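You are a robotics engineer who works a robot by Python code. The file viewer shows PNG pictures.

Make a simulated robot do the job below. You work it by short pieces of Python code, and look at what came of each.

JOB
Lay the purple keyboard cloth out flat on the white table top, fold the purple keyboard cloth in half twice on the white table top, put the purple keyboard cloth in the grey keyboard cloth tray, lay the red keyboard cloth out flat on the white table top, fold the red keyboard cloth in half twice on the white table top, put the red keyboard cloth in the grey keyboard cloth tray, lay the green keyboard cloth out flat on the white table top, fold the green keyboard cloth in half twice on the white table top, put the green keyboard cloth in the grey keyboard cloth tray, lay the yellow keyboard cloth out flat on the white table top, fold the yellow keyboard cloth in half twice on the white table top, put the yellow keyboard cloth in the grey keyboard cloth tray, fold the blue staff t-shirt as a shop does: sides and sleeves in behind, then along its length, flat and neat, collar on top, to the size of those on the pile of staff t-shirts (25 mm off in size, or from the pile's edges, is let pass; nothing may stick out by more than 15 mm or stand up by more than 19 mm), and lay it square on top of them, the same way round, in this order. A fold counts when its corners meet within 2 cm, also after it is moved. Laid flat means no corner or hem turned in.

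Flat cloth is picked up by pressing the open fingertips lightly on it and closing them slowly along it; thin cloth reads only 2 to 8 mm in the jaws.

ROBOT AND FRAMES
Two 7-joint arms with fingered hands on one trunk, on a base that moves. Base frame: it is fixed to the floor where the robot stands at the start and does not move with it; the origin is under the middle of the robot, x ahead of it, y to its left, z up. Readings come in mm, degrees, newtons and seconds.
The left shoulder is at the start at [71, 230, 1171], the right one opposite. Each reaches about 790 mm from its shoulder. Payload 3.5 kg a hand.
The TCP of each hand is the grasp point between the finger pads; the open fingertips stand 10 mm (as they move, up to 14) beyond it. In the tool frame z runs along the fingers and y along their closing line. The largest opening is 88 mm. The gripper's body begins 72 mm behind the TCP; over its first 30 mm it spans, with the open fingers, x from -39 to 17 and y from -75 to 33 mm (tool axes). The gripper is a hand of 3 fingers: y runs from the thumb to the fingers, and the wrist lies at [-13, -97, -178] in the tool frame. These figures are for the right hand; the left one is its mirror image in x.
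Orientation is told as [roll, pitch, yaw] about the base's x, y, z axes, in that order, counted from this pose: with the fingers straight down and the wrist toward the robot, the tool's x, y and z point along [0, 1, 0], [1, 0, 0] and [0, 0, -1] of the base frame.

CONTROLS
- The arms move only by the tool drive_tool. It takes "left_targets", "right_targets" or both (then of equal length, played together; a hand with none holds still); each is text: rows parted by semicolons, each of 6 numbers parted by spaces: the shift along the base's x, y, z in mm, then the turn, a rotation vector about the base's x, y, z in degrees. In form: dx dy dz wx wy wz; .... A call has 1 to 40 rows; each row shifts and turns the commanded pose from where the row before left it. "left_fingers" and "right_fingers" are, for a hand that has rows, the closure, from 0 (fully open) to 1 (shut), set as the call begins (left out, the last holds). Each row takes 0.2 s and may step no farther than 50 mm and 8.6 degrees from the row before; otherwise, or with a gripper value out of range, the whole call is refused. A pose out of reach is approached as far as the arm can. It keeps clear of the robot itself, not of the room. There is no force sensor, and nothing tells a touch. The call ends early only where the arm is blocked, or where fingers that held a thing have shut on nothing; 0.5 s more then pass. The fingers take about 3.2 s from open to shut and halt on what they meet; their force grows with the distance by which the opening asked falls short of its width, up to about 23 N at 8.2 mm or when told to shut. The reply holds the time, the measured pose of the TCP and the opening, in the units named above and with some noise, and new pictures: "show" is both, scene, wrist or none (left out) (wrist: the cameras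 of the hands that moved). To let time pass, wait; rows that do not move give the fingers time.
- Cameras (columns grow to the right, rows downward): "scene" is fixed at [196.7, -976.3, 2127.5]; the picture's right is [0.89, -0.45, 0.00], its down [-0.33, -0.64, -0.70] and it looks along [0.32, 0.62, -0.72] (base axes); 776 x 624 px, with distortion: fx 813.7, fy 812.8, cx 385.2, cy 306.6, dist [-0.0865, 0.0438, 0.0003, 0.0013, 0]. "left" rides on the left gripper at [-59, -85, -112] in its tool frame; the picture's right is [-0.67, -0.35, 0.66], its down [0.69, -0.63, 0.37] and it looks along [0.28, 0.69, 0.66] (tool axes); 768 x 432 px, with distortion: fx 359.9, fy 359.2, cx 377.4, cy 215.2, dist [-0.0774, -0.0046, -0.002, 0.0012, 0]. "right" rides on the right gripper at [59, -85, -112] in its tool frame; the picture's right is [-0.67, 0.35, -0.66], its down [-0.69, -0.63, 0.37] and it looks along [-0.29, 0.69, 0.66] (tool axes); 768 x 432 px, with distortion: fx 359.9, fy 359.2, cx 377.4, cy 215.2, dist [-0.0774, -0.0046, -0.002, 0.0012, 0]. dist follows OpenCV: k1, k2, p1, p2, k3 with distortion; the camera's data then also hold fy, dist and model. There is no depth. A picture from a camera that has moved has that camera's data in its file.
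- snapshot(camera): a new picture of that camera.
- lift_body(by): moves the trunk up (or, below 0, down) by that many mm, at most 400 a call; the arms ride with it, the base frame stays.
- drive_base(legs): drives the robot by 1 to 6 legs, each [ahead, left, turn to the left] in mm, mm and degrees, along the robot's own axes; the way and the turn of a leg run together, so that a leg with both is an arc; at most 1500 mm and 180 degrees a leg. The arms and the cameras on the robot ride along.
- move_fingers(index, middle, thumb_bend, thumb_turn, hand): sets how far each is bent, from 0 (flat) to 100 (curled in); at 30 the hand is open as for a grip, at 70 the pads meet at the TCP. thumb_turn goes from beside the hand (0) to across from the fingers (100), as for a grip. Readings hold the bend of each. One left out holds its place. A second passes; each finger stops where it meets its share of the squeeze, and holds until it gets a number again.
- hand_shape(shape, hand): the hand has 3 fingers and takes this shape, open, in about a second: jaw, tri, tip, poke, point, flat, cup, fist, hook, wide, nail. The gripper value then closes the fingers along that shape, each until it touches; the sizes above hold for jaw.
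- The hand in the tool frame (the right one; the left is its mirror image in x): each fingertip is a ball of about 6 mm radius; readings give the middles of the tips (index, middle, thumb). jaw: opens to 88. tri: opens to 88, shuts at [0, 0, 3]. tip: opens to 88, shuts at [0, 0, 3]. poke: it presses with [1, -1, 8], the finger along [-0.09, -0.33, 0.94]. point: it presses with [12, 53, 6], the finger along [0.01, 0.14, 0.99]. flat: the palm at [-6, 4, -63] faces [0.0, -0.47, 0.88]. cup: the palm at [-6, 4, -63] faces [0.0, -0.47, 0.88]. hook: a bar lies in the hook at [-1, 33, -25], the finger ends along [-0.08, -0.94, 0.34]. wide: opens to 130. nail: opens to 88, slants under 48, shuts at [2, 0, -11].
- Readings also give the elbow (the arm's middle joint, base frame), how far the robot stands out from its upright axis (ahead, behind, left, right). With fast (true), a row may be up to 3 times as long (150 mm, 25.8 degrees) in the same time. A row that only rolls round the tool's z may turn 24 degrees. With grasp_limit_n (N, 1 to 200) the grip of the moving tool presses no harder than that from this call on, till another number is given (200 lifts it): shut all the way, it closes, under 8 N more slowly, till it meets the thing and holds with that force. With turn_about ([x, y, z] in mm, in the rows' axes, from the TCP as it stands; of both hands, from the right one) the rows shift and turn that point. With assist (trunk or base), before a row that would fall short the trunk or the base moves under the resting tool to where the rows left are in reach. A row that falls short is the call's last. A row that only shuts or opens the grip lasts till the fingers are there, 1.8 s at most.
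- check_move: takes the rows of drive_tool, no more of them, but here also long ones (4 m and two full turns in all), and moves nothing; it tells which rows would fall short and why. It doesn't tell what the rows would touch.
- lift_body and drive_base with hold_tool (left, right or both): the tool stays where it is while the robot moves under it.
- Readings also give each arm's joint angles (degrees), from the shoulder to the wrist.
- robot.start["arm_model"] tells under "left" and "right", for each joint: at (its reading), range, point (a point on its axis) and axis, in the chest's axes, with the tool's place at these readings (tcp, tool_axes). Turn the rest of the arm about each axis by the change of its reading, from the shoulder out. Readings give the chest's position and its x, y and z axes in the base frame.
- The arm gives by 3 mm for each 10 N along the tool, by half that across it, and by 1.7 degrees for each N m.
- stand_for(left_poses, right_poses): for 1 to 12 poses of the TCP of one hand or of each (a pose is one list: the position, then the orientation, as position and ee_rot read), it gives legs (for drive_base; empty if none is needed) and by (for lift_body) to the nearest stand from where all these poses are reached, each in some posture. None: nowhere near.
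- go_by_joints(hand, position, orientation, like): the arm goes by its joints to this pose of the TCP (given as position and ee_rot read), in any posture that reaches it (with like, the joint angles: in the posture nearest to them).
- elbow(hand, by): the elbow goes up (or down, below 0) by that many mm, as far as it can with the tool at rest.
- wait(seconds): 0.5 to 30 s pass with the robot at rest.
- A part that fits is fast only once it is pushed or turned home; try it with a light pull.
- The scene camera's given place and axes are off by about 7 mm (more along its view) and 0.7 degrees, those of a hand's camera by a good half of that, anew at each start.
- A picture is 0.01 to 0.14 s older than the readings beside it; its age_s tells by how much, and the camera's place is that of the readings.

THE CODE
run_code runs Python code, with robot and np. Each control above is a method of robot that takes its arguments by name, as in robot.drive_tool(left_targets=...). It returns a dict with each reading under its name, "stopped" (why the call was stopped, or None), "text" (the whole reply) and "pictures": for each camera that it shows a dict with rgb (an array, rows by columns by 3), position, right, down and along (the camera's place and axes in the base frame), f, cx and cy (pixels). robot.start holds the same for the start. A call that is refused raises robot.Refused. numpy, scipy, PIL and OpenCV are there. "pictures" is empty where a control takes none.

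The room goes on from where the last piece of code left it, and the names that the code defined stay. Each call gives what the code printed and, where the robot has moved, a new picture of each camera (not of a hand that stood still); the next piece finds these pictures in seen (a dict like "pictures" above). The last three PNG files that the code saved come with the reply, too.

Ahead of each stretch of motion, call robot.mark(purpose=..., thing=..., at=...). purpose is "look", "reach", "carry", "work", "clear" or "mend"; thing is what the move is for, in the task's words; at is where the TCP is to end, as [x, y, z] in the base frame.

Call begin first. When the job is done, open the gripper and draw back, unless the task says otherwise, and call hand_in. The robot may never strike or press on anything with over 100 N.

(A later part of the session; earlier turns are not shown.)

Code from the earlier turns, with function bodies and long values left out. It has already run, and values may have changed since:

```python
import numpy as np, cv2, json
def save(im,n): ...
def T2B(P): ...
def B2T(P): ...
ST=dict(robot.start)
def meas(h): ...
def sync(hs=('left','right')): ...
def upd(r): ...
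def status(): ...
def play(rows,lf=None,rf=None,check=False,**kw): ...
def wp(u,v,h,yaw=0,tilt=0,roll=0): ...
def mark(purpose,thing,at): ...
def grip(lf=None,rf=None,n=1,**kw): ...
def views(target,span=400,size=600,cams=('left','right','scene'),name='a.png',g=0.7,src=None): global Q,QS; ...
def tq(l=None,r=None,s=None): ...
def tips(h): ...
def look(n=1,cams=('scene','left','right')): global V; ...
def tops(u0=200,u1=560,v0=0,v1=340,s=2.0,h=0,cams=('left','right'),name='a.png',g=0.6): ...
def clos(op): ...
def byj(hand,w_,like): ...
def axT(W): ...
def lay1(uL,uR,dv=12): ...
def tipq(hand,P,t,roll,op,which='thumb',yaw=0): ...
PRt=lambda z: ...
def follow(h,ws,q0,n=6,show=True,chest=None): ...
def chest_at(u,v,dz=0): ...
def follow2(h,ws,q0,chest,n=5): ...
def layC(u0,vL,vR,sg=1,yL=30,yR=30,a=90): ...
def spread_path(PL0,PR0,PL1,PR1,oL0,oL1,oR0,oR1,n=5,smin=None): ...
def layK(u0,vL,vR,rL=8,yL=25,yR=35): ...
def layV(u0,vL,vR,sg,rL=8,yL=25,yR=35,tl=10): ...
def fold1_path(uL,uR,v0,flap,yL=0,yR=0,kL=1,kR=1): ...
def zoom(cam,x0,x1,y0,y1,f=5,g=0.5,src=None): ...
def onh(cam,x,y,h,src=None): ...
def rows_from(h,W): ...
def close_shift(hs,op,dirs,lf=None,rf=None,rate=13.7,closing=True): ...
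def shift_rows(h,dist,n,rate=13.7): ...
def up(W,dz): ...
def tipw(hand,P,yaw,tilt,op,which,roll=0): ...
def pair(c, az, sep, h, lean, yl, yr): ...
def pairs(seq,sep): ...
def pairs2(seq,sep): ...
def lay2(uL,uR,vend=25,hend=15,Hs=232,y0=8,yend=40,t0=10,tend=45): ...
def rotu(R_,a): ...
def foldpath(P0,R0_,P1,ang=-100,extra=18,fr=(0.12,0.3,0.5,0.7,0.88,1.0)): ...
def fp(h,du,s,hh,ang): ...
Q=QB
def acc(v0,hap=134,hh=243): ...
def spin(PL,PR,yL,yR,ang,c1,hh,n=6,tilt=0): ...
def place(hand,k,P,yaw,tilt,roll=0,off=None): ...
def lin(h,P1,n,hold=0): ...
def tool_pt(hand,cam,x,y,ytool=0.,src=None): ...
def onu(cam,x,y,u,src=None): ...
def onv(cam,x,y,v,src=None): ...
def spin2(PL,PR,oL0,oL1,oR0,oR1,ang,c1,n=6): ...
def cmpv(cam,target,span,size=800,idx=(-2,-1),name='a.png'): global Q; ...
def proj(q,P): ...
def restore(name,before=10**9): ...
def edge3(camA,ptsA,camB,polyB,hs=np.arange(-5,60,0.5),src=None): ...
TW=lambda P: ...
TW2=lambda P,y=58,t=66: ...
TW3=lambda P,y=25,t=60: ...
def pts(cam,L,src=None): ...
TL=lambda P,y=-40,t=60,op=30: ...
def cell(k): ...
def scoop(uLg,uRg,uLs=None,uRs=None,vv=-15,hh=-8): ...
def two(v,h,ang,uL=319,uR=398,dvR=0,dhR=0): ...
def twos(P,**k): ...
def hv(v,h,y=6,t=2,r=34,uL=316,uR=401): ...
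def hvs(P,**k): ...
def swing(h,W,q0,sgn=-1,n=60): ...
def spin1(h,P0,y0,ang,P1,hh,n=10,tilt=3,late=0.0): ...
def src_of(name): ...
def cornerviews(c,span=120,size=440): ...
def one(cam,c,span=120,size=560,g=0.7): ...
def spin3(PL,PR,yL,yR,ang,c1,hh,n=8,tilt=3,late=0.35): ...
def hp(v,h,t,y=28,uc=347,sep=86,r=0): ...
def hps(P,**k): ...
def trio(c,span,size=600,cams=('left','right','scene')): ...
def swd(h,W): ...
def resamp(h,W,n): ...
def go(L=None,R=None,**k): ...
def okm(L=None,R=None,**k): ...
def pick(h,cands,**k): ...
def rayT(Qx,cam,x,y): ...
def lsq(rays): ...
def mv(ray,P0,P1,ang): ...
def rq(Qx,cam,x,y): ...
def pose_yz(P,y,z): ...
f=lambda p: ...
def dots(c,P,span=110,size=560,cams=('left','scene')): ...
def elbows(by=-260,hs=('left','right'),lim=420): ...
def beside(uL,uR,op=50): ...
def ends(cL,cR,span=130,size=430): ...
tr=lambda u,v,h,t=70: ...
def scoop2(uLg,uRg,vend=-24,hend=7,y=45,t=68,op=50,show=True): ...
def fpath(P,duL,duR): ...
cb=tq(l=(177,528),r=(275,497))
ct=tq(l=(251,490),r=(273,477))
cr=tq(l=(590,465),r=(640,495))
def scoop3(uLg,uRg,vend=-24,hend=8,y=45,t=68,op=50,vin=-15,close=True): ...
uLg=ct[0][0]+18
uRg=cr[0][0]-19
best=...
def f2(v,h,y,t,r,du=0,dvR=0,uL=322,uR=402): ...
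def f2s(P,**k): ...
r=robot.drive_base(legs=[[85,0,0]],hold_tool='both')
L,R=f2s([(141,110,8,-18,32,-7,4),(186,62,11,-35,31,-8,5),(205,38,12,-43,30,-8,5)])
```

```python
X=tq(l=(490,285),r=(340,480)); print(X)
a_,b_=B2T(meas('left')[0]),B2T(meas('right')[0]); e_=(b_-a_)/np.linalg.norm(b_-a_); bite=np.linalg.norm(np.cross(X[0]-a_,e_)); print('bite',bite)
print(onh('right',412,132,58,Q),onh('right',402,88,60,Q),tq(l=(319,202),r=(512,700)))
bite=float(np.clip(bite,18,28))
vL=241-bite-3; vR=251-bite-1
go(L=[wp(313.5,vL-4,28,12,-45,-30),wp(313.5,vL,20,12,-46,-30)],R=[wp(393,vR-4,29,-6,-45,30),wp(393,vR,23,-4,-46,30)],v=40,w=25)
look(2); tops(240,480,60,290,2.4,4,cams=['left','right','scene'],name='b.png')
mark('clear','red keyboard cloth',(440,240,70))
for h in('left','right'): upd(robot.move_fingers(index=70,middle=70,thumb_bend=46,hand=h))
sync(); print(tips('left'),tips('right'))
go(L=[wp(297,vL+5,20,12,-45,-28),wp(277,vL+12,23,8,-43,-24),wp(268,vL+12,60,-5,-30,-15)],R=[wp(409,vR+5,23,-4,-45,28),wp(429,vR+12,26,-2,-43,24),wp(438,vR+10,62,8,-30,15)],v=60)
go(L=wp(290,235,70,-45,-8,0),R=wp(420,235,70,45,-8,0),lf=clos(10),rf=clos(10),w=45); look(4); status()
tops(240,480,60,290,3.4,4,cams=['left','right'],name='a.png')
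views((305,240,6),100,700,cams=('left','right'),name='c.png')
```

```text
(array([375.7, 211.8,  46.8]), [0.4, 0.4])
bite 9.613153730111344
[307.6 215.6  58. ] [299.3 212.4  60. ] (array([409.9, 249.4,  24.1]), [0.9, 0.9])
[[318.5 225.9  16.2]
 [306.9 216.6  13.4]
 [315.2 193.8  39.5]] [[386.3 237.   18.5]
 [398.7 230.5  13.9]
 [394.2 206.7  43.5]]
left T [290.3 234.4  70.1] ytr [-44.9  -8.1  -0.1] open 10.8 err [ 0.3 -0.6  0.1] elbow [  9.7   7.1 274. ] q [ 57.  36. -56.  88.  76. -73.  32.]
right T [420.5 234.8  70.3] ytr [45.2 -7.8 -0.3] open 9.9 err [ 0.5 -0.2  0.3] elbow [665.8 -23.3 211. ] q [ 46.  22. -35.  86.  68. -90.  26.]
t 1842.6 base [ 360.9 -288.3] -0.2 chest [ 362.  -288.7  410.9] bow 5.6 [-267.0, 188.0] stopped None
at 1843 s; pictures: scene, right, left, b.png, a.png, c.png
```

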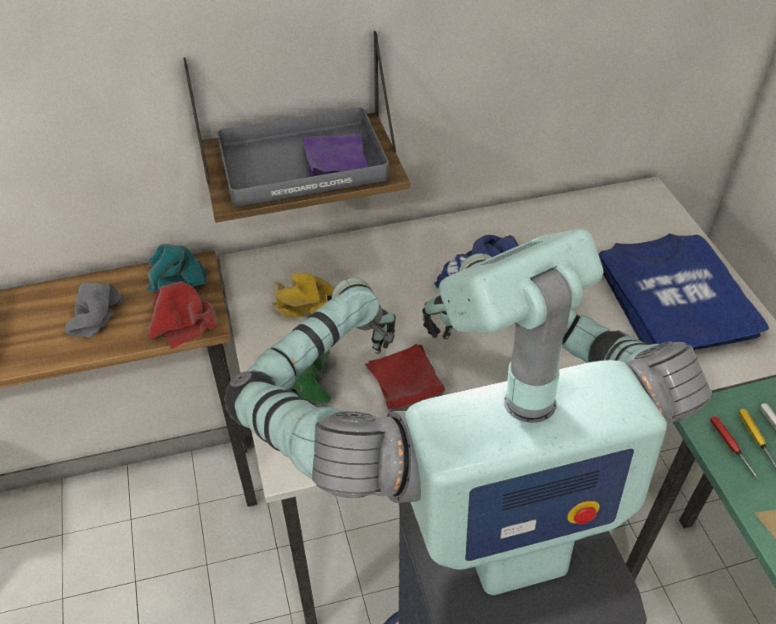

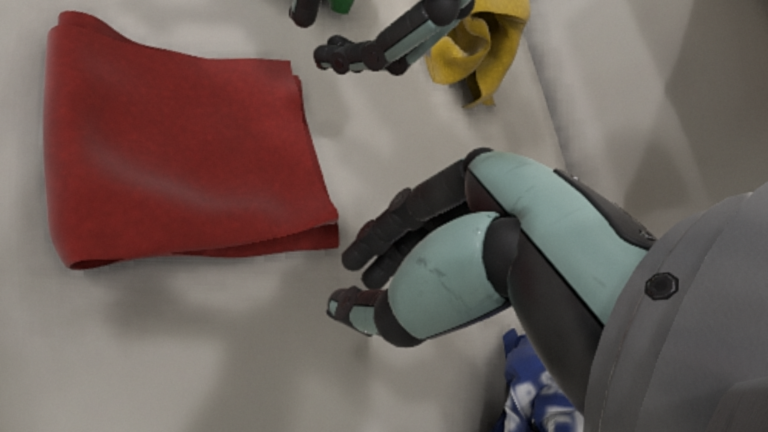

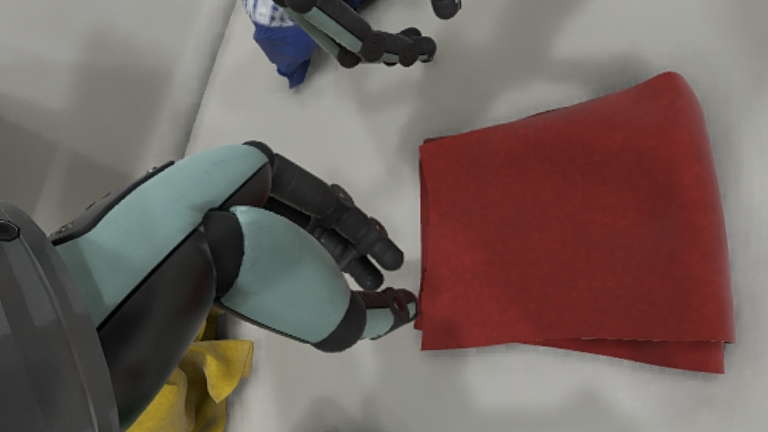

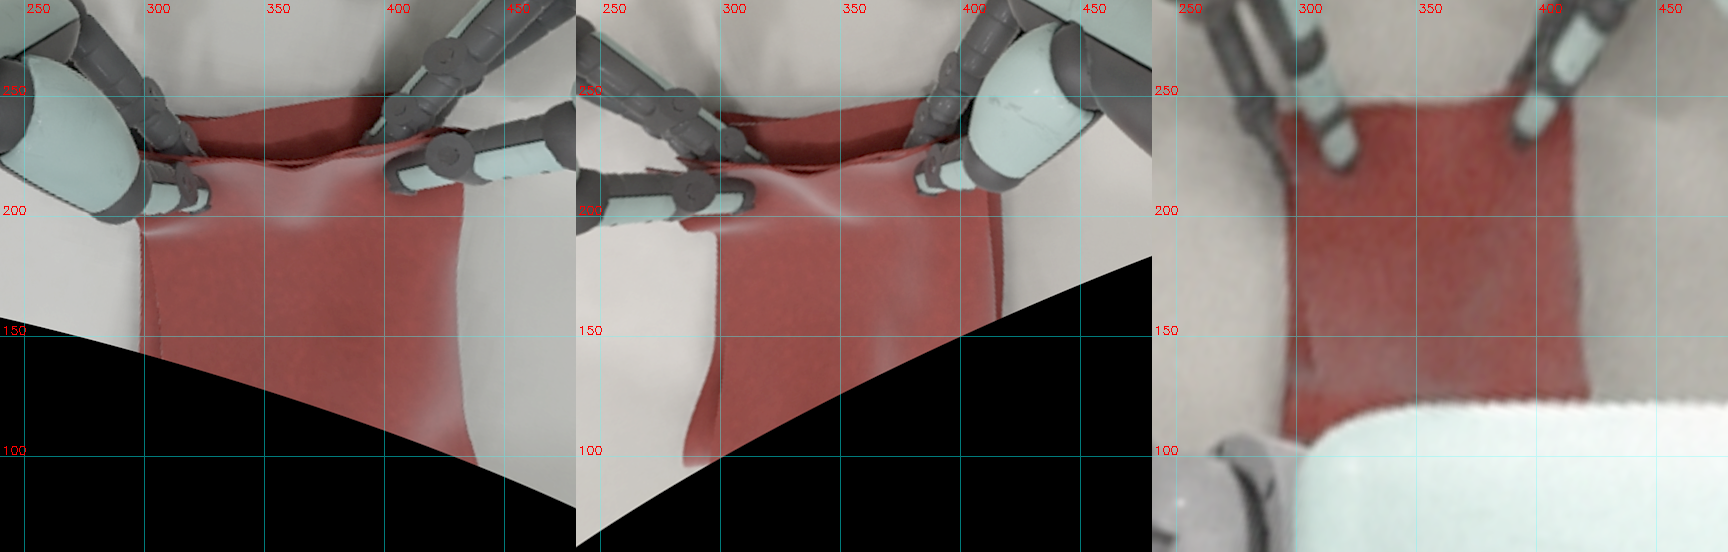

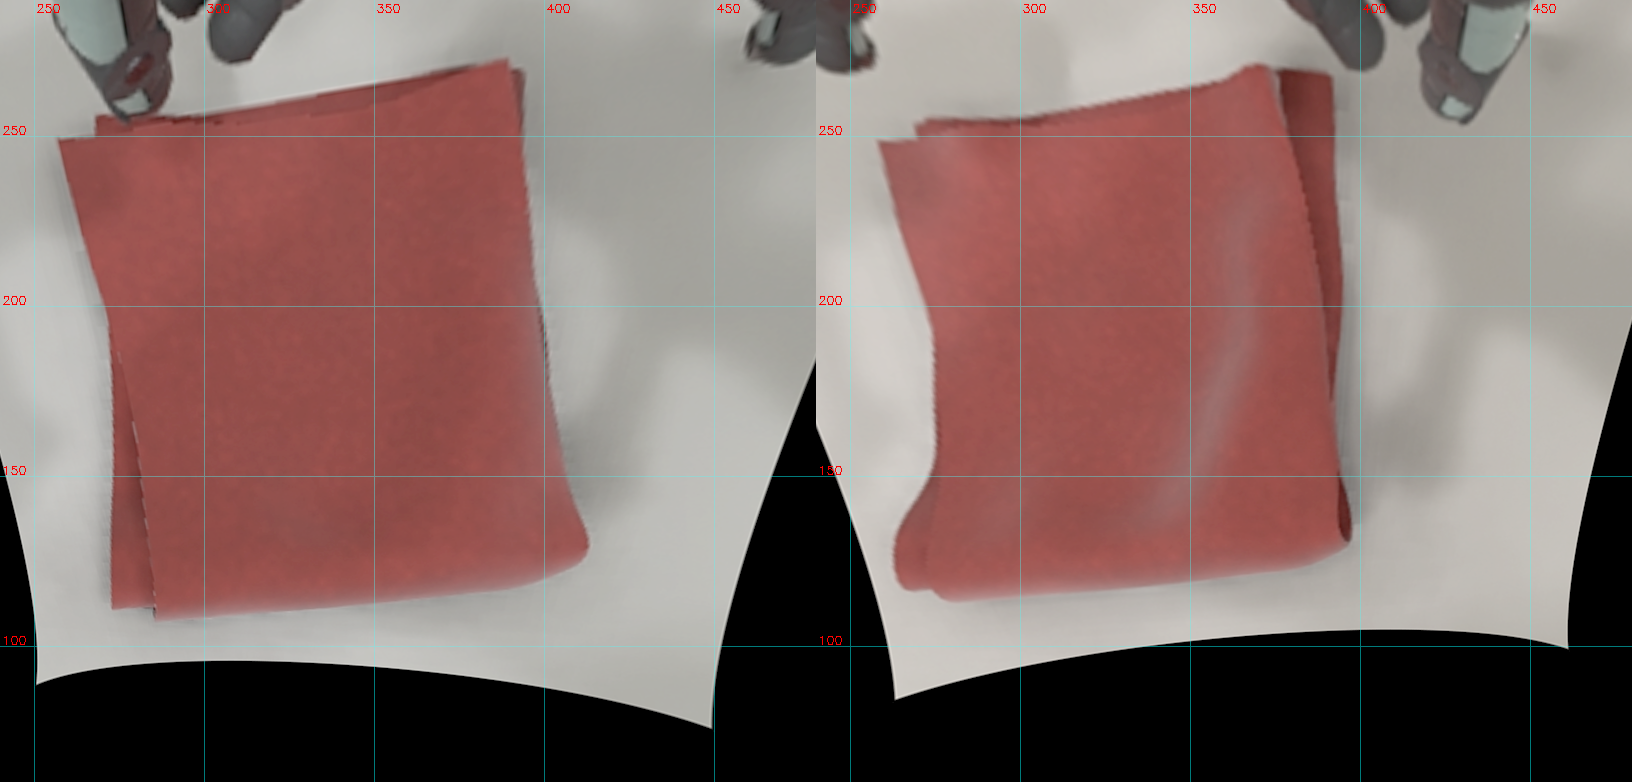

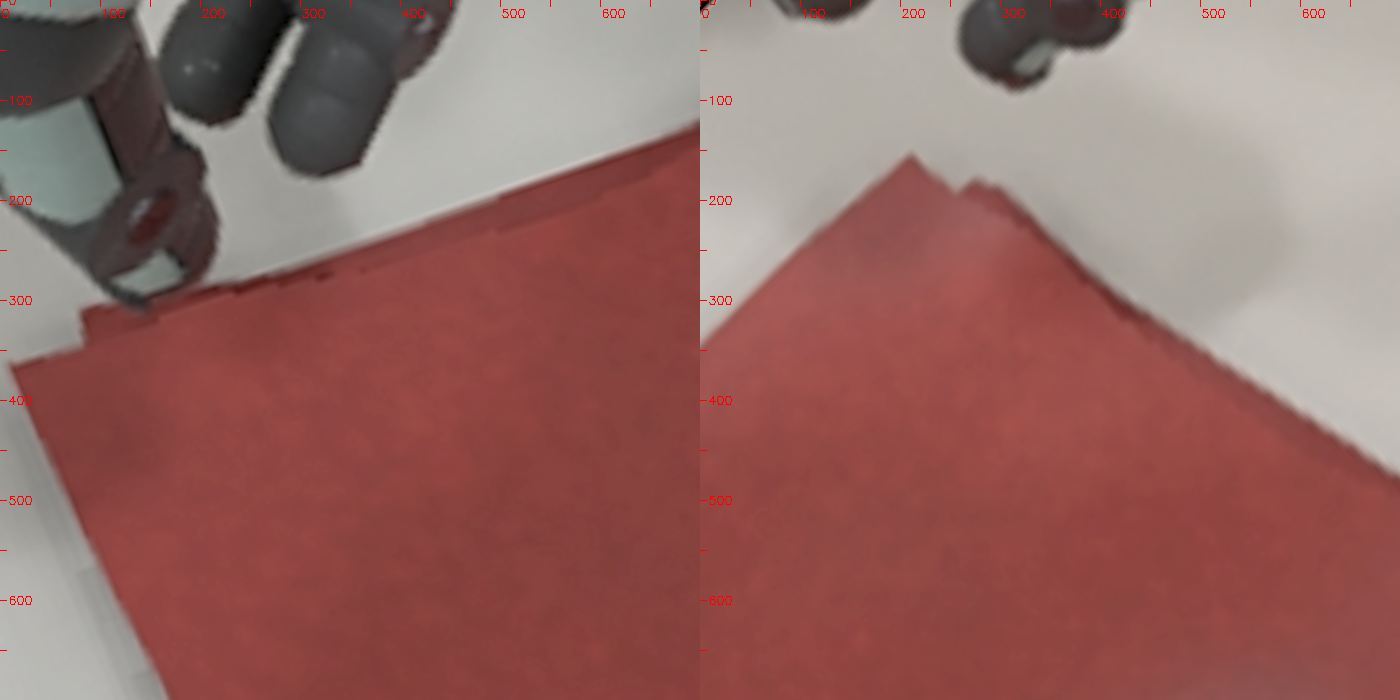

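```python
def rot2(p,a): a=np.radians(a); return np.array([[np.cos(a),-np.sin(a)],[np.sin(a),np.cos(a)]])@np.array(p,float)
def padspin(c0,offL,offR,ang,c1,hh=11.4,late=0.2):
    c0=np.array(c0,float); PL=c0+offL; PR=c0+offR; d=PR-PL; ph=np.degrees(np.arctan2(d[1],d[0])); m=(np.array(offL)+np.array(offR))/2
    L,R=spin3(PL,PR,ph-46,ph+46,ang,np.array(c1)+rot2(m,ang),hh,late=late)
    pre=([up(L[0],30),up(L[0],9),L[0]],[up(R[0],30),up(R[0],9),R[0]])
    if not okm(L=pre[0][:1]+L,R=pre[1][:1]+R): go(L=pre[0][:1]+L,R=pre[1][:1]+R,check=True); raise RuntimeError('spin')
    go(L=pre[0][:1],R=pre[1][:1],lf=clos(8),rf=clos(8),w=45); sync()
    go(L=pre[0][1:],R=pre[1][1:],v=50,hold=1); print(tips('left')[:,2],tips('right')[:,2])
    go(L=L[1:],R=R[1:],v=100,w=32)
    go(L=[up(L[-1],9),up(L[-1],36)],R=[up(R[-1],9),up(R[-1],36)],v=70)
mark('carry','red keyboard cloth',(385,150,11))
padspin((332,190),rot2((-26,27),8),rot2((26,-30),8),86,(358,125))
r=robot.drive_base(legs=[[-87,0,0]],hold_tool='both'); upd(r); sync()
# hover at the second pair of press points and look
c0=np.array([358,125.]); oL=np.array([-19,32.]); oR=np.array([31,-28.]); d=oR-oL; ph=np.degrees(np.arctan2(d[1],d[0]))
go(L=wp(*(c0+oL),45,ph-46,3,0),R=wp(*(c0+oR),45,ph+46,3,0),w=45); look(4); status()
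tops(250,470,20,230,2.7,6,cams=['left','right','scene'],name='a.png')
```

```text
[10.1 10.8 11.4] [10.6  9.1 10.6]
left T [338.8 157.5  44.3] ytr [-96.4   3.1  -0.3] open 7.0 err [-0.2  0.5 -0.7] elbow [ 86.8 -63.6 256. ] q [ 58.  21. -45.  56. 111. -82. -46.]
right T [389.1  98.5  44.2] ytr [-4.3  2.9  0. ] open 7.6 err [ 0.1  1.5 -0.8] elbow [ 651.1 -133.7  183. ] q [  42.   19.  -54.  100.   37. -107.  103.]
t 1856.0 base [ 361.7 -376.5] -0.4 chest [ 361.5 -373.4  410.6] bow 5.6 [-267.0, 188.0] stopped None
at 1856 s; pictures: scene, right, left, a.png
```

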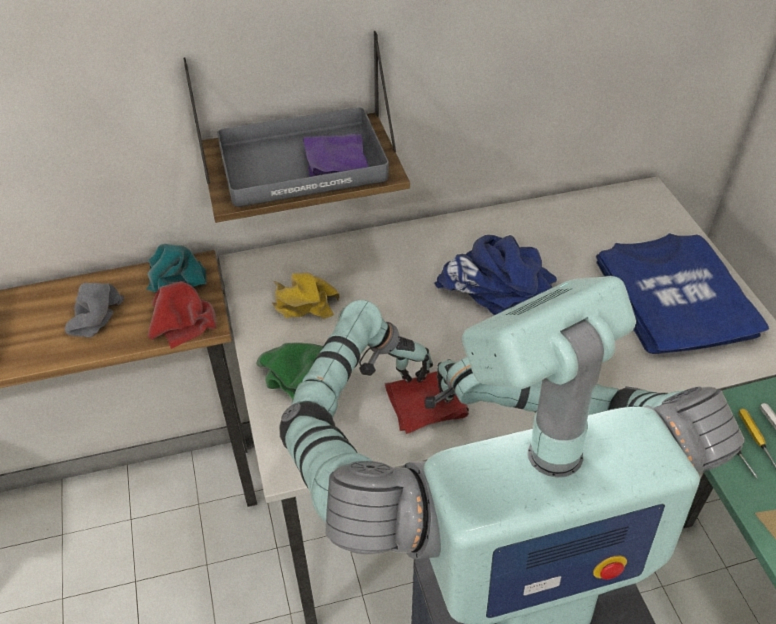

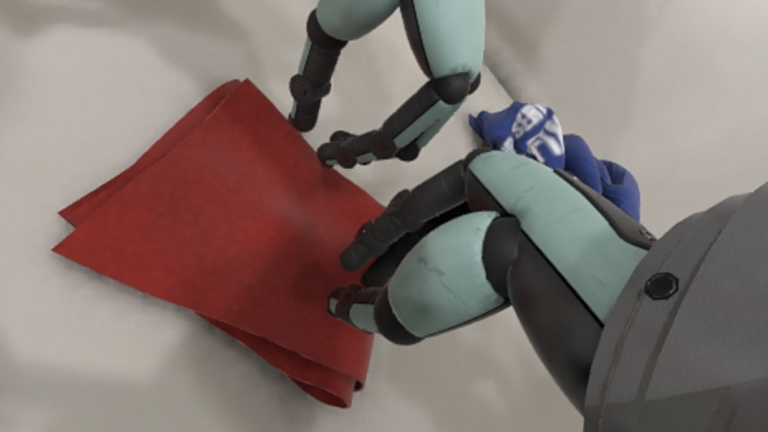

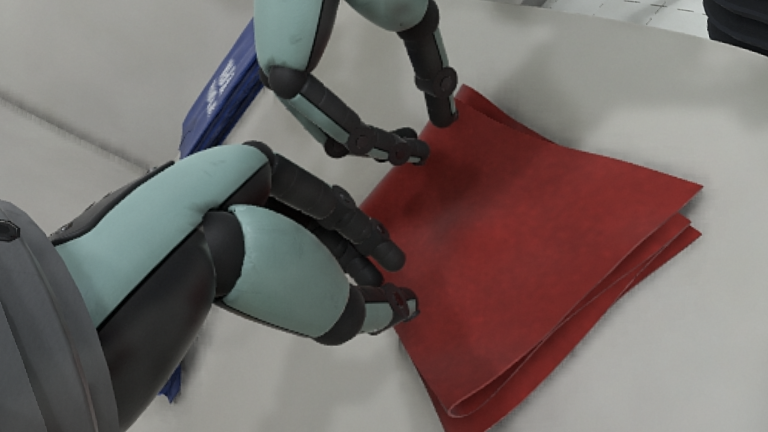

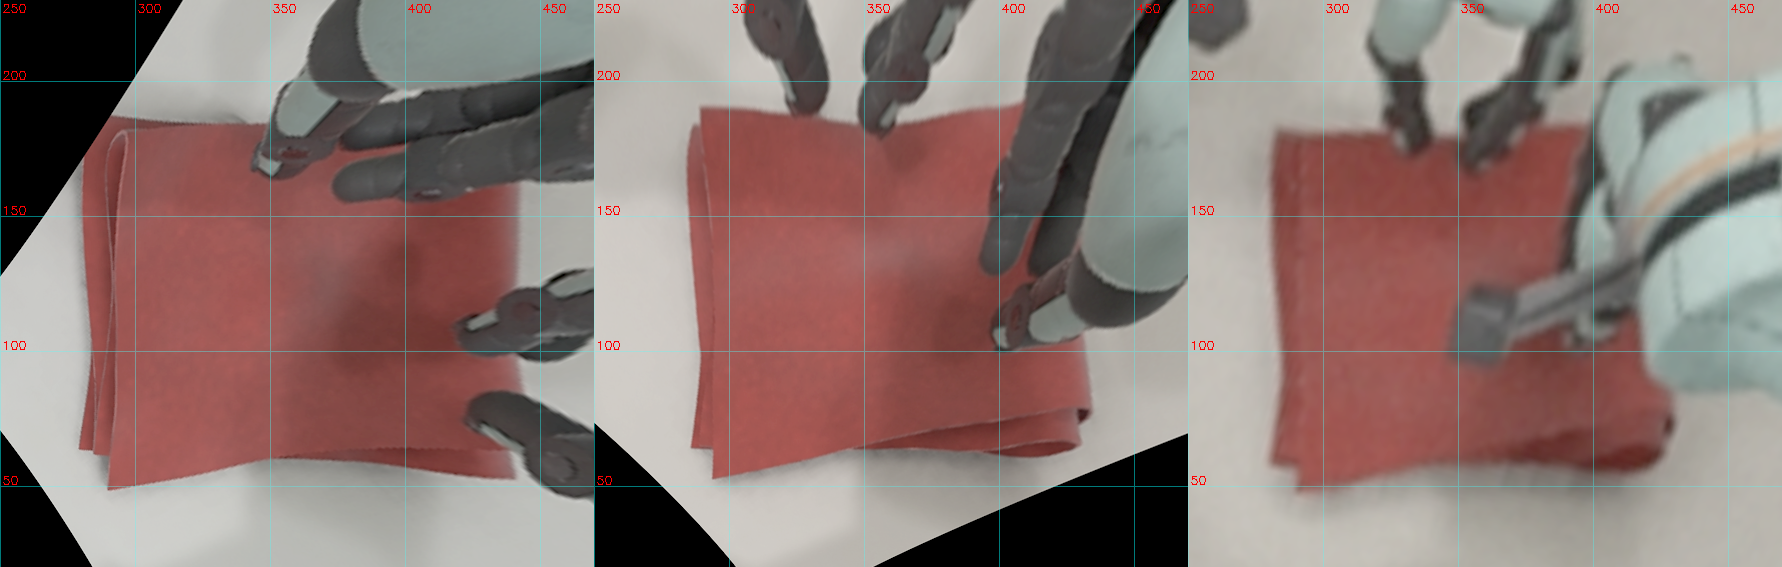

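```python
sync(); c0=np.array([357,122.]); PL=np.array([338,155.]); PR=np.array([388,97.]); d=PR-PL; ph=np.degrees(np.arctan2(d[1],d[0])); m=(PL+PR)/2-c0
L,R=spin3(PL,PR,ph-46,ph+46,94,c0+rot2(m,94),11.4,late=0.0)
sh=T2B([-58,-89,0])-T2B([0,0,0]); L2=(L[-1][0]+sh,L[-1][1]); R2=(R[-1][0]+sh,R[-1][1])
mark('carry','red keyboard cloth',R2)
if go(L=L+[L2],R=R+[R2],check=True):
    go(L=[up(L[0],9),L[0]],R=[up(R[0],9),R[0]],v=60,hold=1); print(tips('left')[:,2],tips('right')[:,2])
    go(L=L[1:],R=R[1:],v=100,w=32); go(L=L2,R=R2,v=90); print(tips('left'),tips('right'))
    go(L=[up(L2,9),up(L2,36)],R=[up(R2,9),up(R2,36)],v=70); elbows(by=-150,lim=235)
    look(3); tops(190,410,-70,140,2.7,6,cams=['left','right','scene'],name='b.png')
    mark('reach','red keyboard cloth',(340,-24,8))
    go(L=[wp(232,-8,50,-22,28,0),wp(200,-24,36,-38,54,0),wp(196,-24,8,-40,60,0)],R=[wp(365,15,52,62,28,0),wp(400,-22,36,42,54,0),wp(404,-24,8,40,60,0)],lf=clos(60),rf=clos(60),v=150,w=42)
    look(3); status(); views((300,-30,-5),200,850,cams=('left','right'),name='a.png')
```

```text
17 rows: every row is in reach
[10.  10.5 10.2] [10.7 11.3 11.2]
[[273.3  18.9  10.2]
 [258.4  19.1  10.4]
 [267.6   3.4  10.4]] [[311.4  61.1  10.5]
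 [311.1  74.8  11.2]
 [331.9  65.5  11.1]]
[(np.float64(119.0), array([  12.,   17.,  -38.,  124.,   25., -107.,   77.])), (np.float64(164.0), array([ 37.,   5., -26.,  83.,  81., -98., -21.]))]
left T [195.6 -23.6   8.1] ytr [-39.7  60.3   0.2] open 60.5 err [-0.4  0.4  0.1] elbow [  56.1 -434.7  129. ] q [-18.  13.  -5.  96. -61.  53.  41.]
right T [403.7 -24.1   9.3] ytr [40.2 60.  -0.5] open 62.6 err [-0.3 -0.1  1.3] elbow [ 586.4 -435.3  122. ] q [ -18.   -1.  -14.   96.  130.  -45. -116.]
t 1868.0 base [ 361.6 -376.5] -0.4 chest [ 361.2 -376.6  410.8] bow 5.5 [-267.0, 188.0] stopped None
at 1868 s; pictures: scene, right, left, b.png, a.png
```

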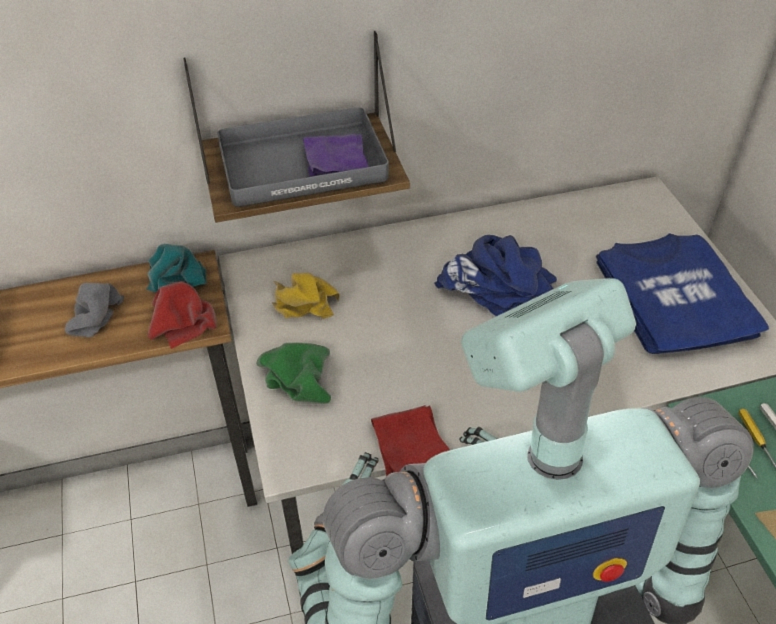

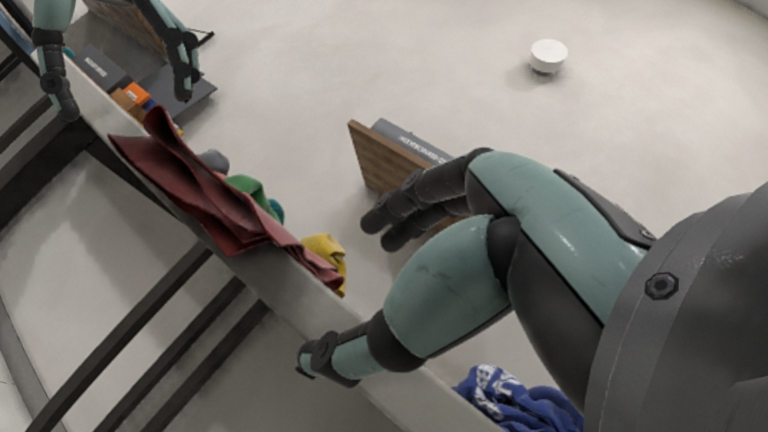

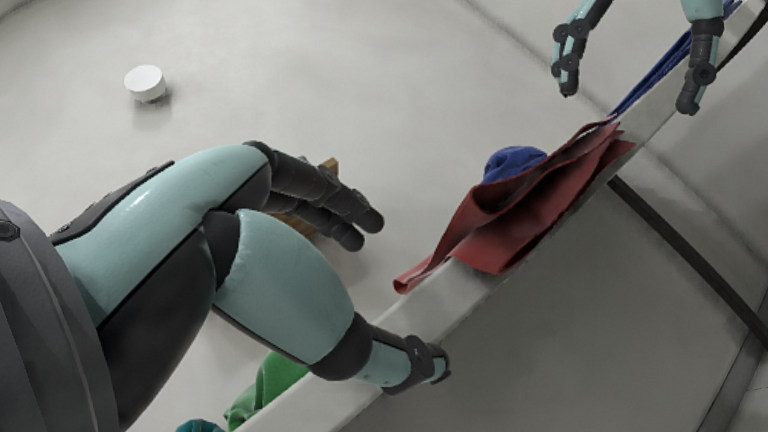

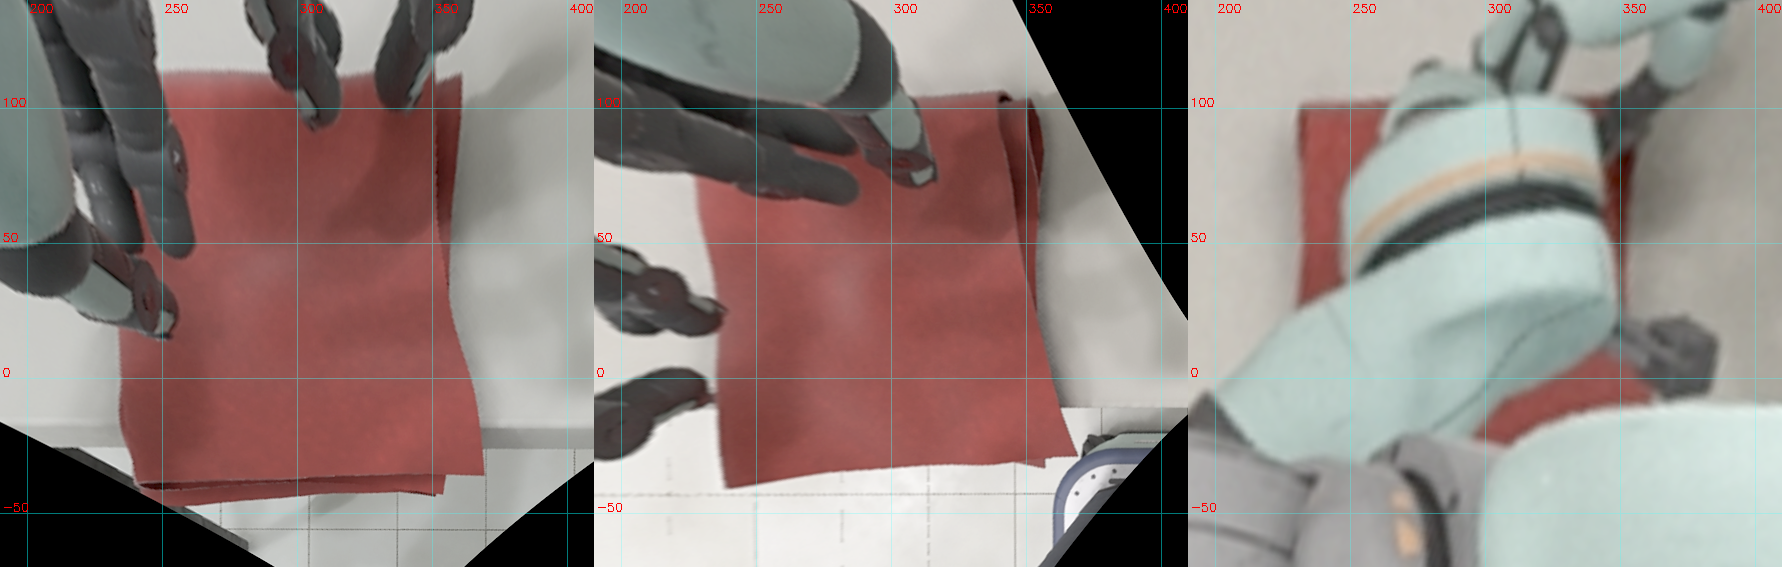

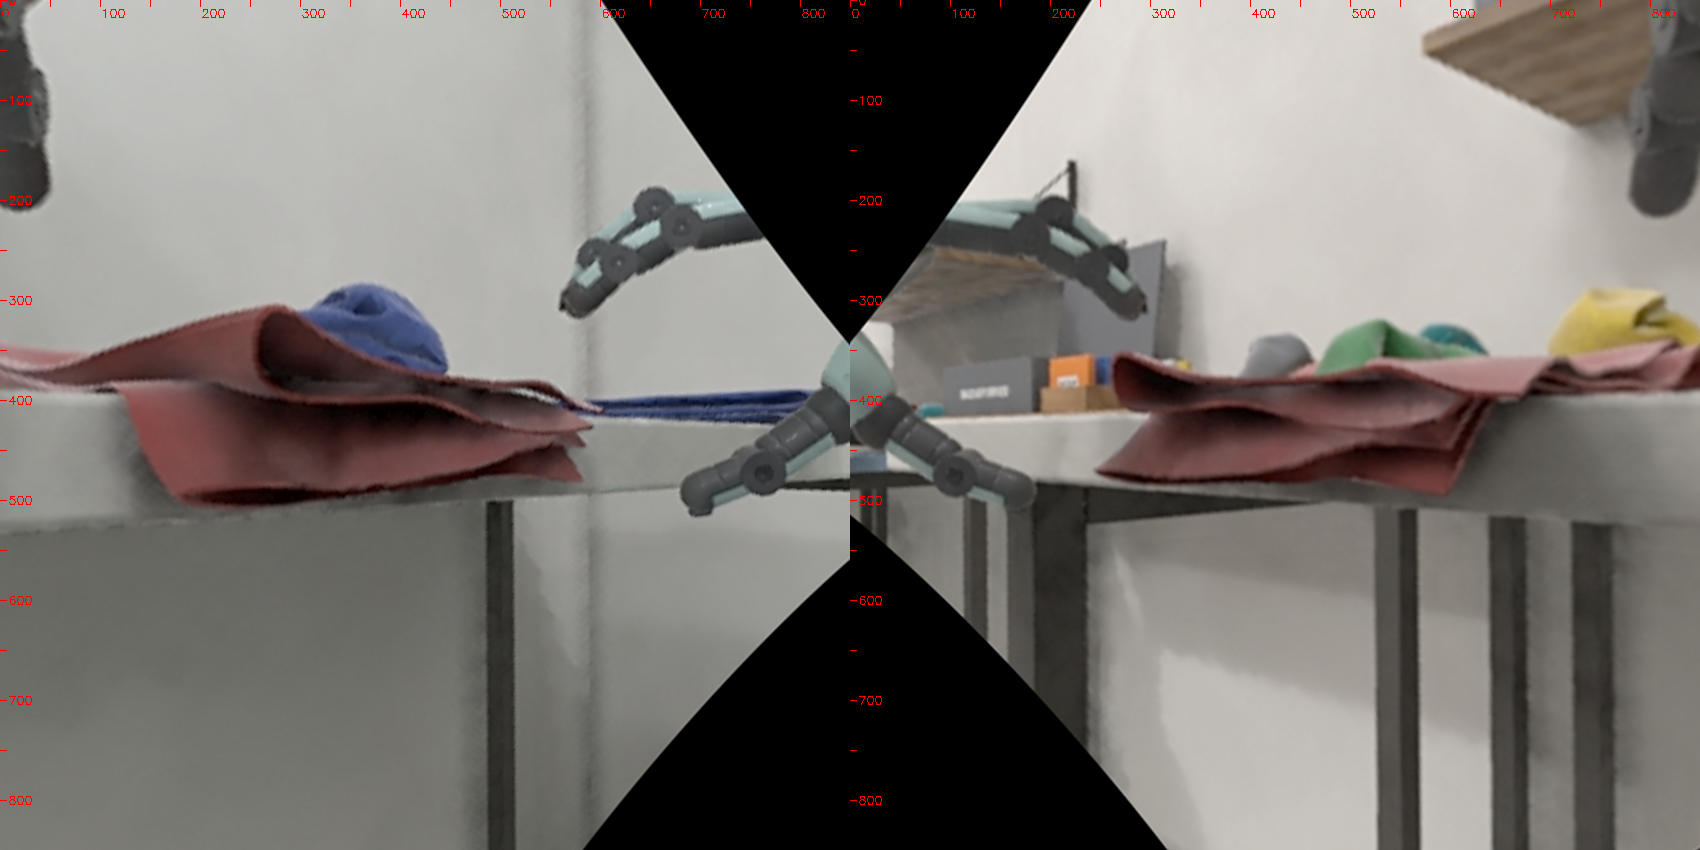

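```python
P={}
for n,l,r in [('lowcrease',(178,497),(246,470)),('topcrease',(258,345),(263,372)),('L1',(581,480),(596,493)),('L2',(585,446),(603,447)),('L3',(593,427),(603,425)),('L4',(603,412),(676,393))]:
    P[n]=tq(l=l,r=r); print(n,P[n])
def scoop4(uLg,uRg,vend=-21,hend=10,y=42,t=64,op=60,vin=-17,vout=-22.5,hlow=-37):
    tl=lambda u,v,h: tipw('left',(u,v,h),-y,t,op,'thumb'); tr=lambda u,v,h: tipw('right',(u,v,h),y,t,op,'thumb')
    a=tips('left')[2]; b=tips('right')[2]
    L=[tl((a[0]+uLg-20)/2,-24,hlow),tl(uLg-18,vin-1,hlow),tl(uLg+1,vin,hlow)]; R=[tr((b[0]+uRg+20)/2,-24,hlow),tr(uRg+18,vin-1,hlow),tr(uRg-1,vin,hlow)]
    L2=[tl(uLg+1,-20,-32),tl(uLg,vout,-24),tl(uLg,vout,-12)]; R2=[tr(uRg-1,-20,-32),tr(uRg,vout,-24),tr(uRg,vout,-12)]
    go(L=L,R=R,v=70); go(L=L2,R=R2,v=35)
    c=((uLg+uRg)/2,-28,0); look(1); i0=np.hstack([one('left',c,170,800)[180:600],one('right',c,170,800)[180:600]])
    # thumbs stay where they are (rising a little) while the fingers come down
    rows={}
    for h,u in(('left',uLg),('right',uRg)): rows[h]=lin(h,(u,vend,hend),11,3)
    play(rows,1.0,1.0)
    look(2); save(np.vstack([i0,np.hstack([one('left',c,170,800)[180:600],one('right',c,170,800)[180:600]])]),'a.png')
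uLg=P['lowcrease'][0][0]+23; uRg=P['L1'][0][0]-19; print(uLg,uRg)
scoop4(uLg,uRg); status(); tops(190,410,-70,140,2.7,6,cams=['scene'],name='b.png')
```

```text
lowcrease (array([231.6, -36.3, -18.3]), [0.7, 0.7])
topcrease (array([245.9, -39.7,   9.1]), [0.6, 0.6])
L1 (array([353.7, -37.2, -18.5]), [0.6, 0.6])
L2 (array([355.4, -37.4,  -9.6]), [0.2, 0.2])
L3 (array([356.7, -39.2,  -5. ]), [0.4, 0.4])
L4 (array([368.8, -34.7,   0.1]), [0.1, 0.1])
254.6190671794608 334.6909824899932
left T [254.6 -21.7  11.3] ytr [-41.4  64.2  -0.2] open 0.0 err [-0.  -0.7  1.3] elbow [  56.9 -419.2  125. ] q [-15.  14. -16.  94. -49.  48.  30.]
right T [332.9 -20.9  12.7] ytr [42.4 64.2 -0.4] open 0.0 err [-1.8  0.1  2.7] elbow [ 586.1 -404.7  114. ] q [ -12.   -0.  -26.   89.  148.  -39. -136.]
t 1875.2 base [ 361.7 -376.5] -0.4 chest [ 361.1 -377.2  411. ] bow 5.4 [-267.0, 188.0] stopped None
at 1876 s; pictures: scene, right, left, a.png, b.png
```

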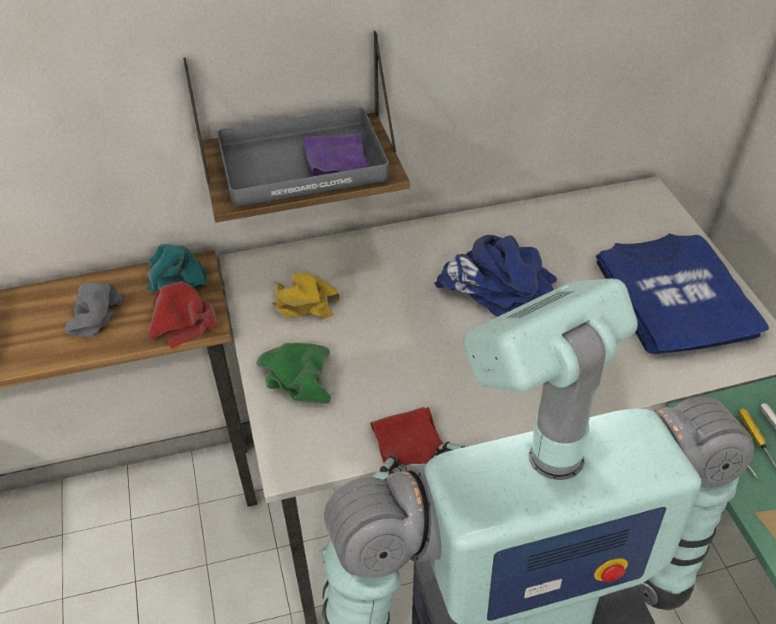

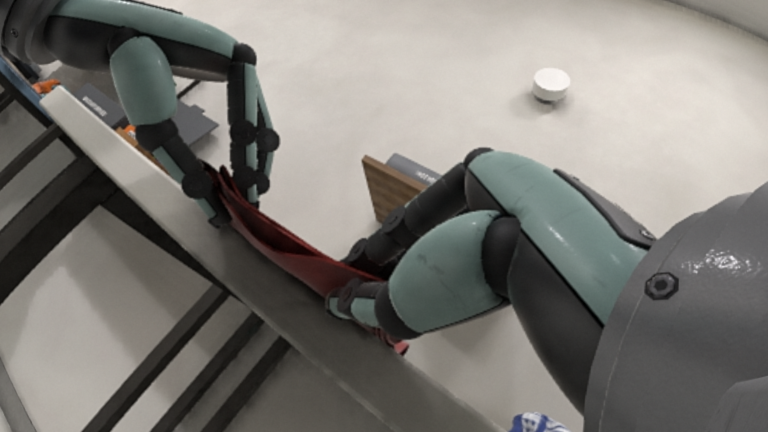

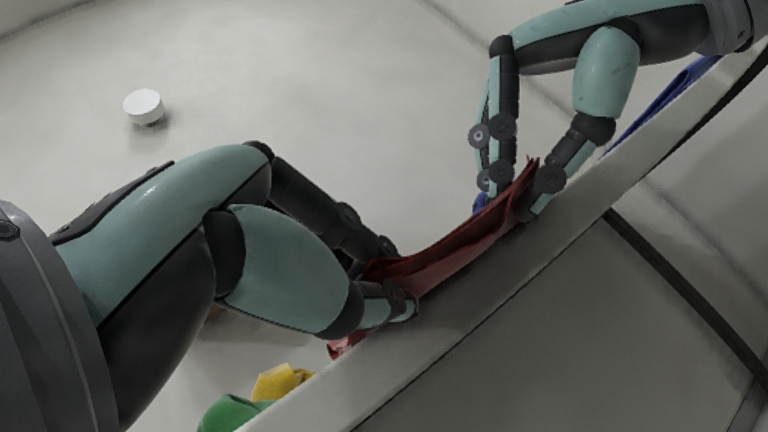

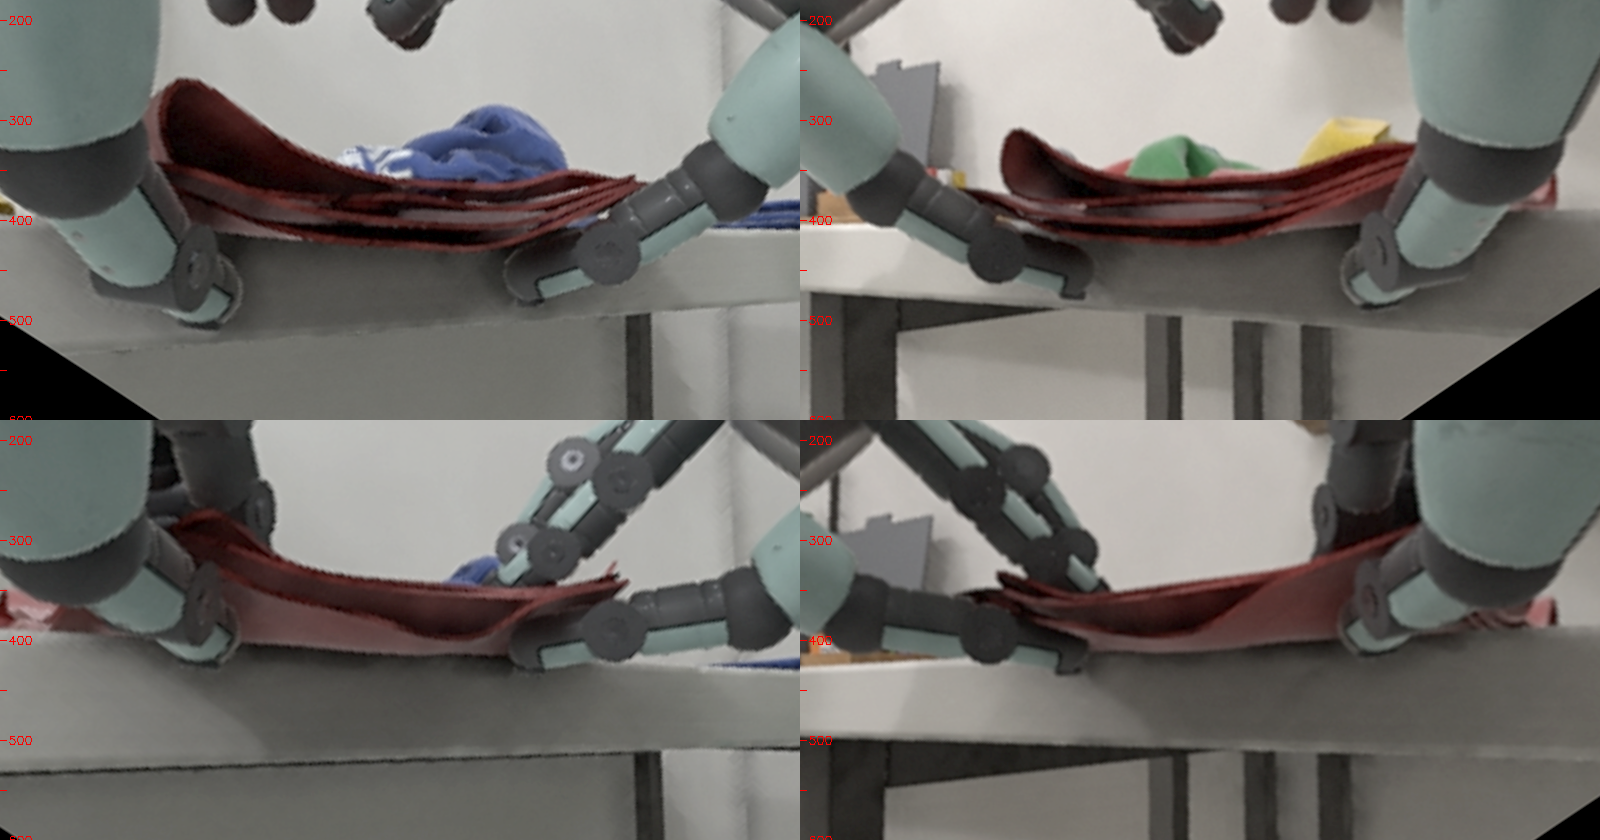

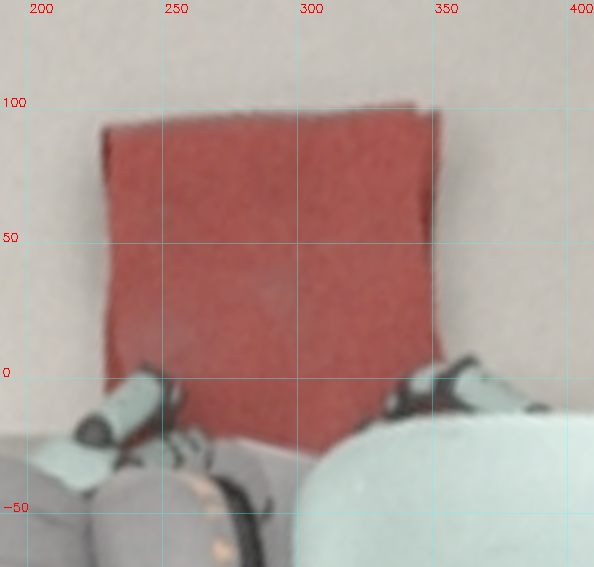

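```python
def hq(uc,v,h,t,yL,yR,sep=80): return wp(uc-sep/2,v,h,yL,t,0),wp(uc+sep/2,v,h,yR,t,0)
def hqs(P,**k):
    W=[hq(*p,**k) for p in P]; return [a for a,b in W],[b for a,b in W]
sync(); mark('carry','red keyboard cloth',(173,503,372))
L,R=hqs([(294,-12,38,58,-38,40),(292,22,100,46,-32,36),(290,70,180,38,-26,32),(285,115,300,36,-20,32),(275,150,430,38,-16,32),(265,165,520,40,-15,32)],sep=79)
go(L=L,R=R,v=170); look(3); status()
print(robot.start['stands out'],ST['stands out'])
for x0,y0,x1,y1 in((284,500,304,622),(297,498,316,622)):
    a=rayT('scene',x0,y0); b=rayT('scene',x1,y1)
    print([ (round(h), (a[0]+a[1]*(h-a[0][2])/a[1][2]).round(0)) for h in(-30,-60)])
print(T2B([0,0,0]))
views((265,175,470),240,600,name='a.png')
```

```text
18 rows: right hand would fall short: row 12, 13, 14, 15, 16, 18 (row 12: joint 5, 7 at its end (1 is at the shoulder); short by 23.0 mm and 1.0 degrees; another posture of the arm reaches the last pose; with assist the robot looks for a place from which the rows are in reach)
Traceback (most recent call last):
  File "code595", line 6, in <module>
    go(L=L,R=R,v=170); look(3); status()
    ~~^^^^^^^^^^^^^^^
  File "code559", line 15, in go
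    return go_old(L=L,R=R,**k)
  File "code37", line 11, in go
    if not ok and not force: raise RuntimeError('not in reach')
                             ^^^^^^^^^^^^^^^^^^^^^^^^^^^^^^^^^^
RuntimeError: not in reach
at 1876 s; pictures: scene
```

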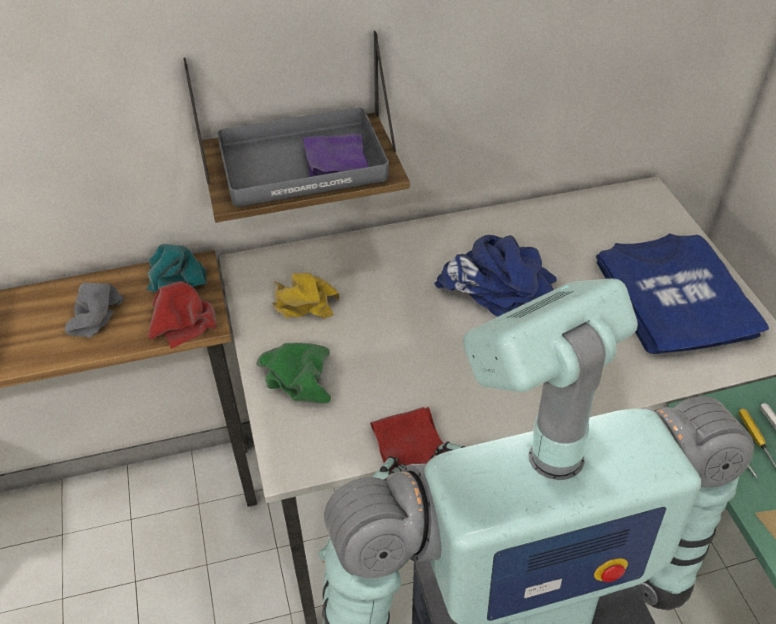

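```python
status()
for n in ['hq','hqs','hps','go','okm','pick','elbows','wp']:
    try:
        print(src_of(n))
    except Exception as e:
        print(n,e)
look(1)
tops(150,480,-120,200,2.5,10,cams=['scene','left','right'],name='a')
```

```text
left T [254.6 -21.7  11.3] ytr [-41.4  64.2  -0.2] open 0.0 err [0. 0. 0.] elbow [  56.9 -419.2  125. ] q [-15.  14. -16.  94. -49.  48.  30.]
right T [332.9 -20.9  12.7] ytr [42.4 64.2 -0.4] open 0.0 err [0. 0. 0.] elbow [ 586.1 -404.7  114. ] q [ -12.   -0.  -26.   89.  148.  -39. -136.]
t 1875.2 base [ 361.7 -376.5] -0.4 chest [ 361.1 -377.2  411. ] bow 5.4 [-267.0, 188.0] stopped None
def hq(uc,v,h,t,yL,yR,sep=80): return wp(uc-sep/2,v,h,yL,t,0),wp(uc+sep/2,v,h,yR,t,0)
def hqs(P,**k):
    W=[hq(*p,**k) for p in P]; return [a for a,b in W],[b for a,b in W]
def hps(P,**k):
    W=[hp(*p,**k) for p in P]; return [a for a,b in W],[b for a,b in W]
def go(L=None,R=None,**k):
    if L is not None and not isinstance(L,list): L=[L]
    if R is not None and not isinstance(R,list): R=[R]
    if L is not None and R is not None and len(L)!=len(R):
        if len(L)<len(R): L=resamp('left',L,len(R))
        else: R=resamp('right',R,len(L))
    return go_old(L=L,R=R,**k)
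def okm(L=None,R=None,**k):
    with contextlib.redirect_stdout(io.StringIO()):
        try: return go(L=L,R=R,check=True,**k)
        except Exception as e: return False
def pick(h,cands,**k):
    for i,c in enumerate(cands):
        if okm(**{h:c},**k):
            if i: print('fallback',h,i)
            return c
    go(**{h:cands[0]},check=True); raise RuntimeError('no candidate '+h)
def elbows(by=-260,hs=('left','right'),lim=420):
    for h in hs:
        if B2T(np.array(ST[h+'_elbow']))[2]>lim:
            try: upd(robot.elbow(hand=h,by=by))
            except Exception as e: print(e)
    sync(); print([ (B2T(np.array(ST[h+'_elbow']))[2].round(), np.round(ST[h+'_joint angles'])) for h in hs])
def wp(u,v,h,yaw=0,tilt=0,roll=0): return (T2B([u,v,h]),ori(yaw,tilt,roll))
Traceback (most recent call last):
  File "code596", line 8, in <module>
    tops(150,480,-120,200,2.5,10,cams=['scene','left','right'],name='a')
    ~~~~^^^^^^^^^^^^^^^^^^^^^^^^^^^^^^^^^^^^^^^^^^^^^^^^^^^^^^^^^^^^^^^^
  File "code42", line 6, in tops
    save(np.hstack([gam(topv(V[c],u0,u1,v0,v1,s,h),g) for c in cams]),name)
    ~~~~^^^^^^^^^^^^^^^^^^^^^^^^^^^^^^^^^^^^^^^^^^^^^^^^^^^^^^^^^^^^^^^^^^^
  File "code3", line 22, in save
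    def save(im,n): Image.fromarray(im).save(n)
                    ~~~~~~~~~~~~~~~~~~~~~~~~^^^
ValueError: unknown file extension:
at 1877 s; pictures: none, as the robot has not moved
```

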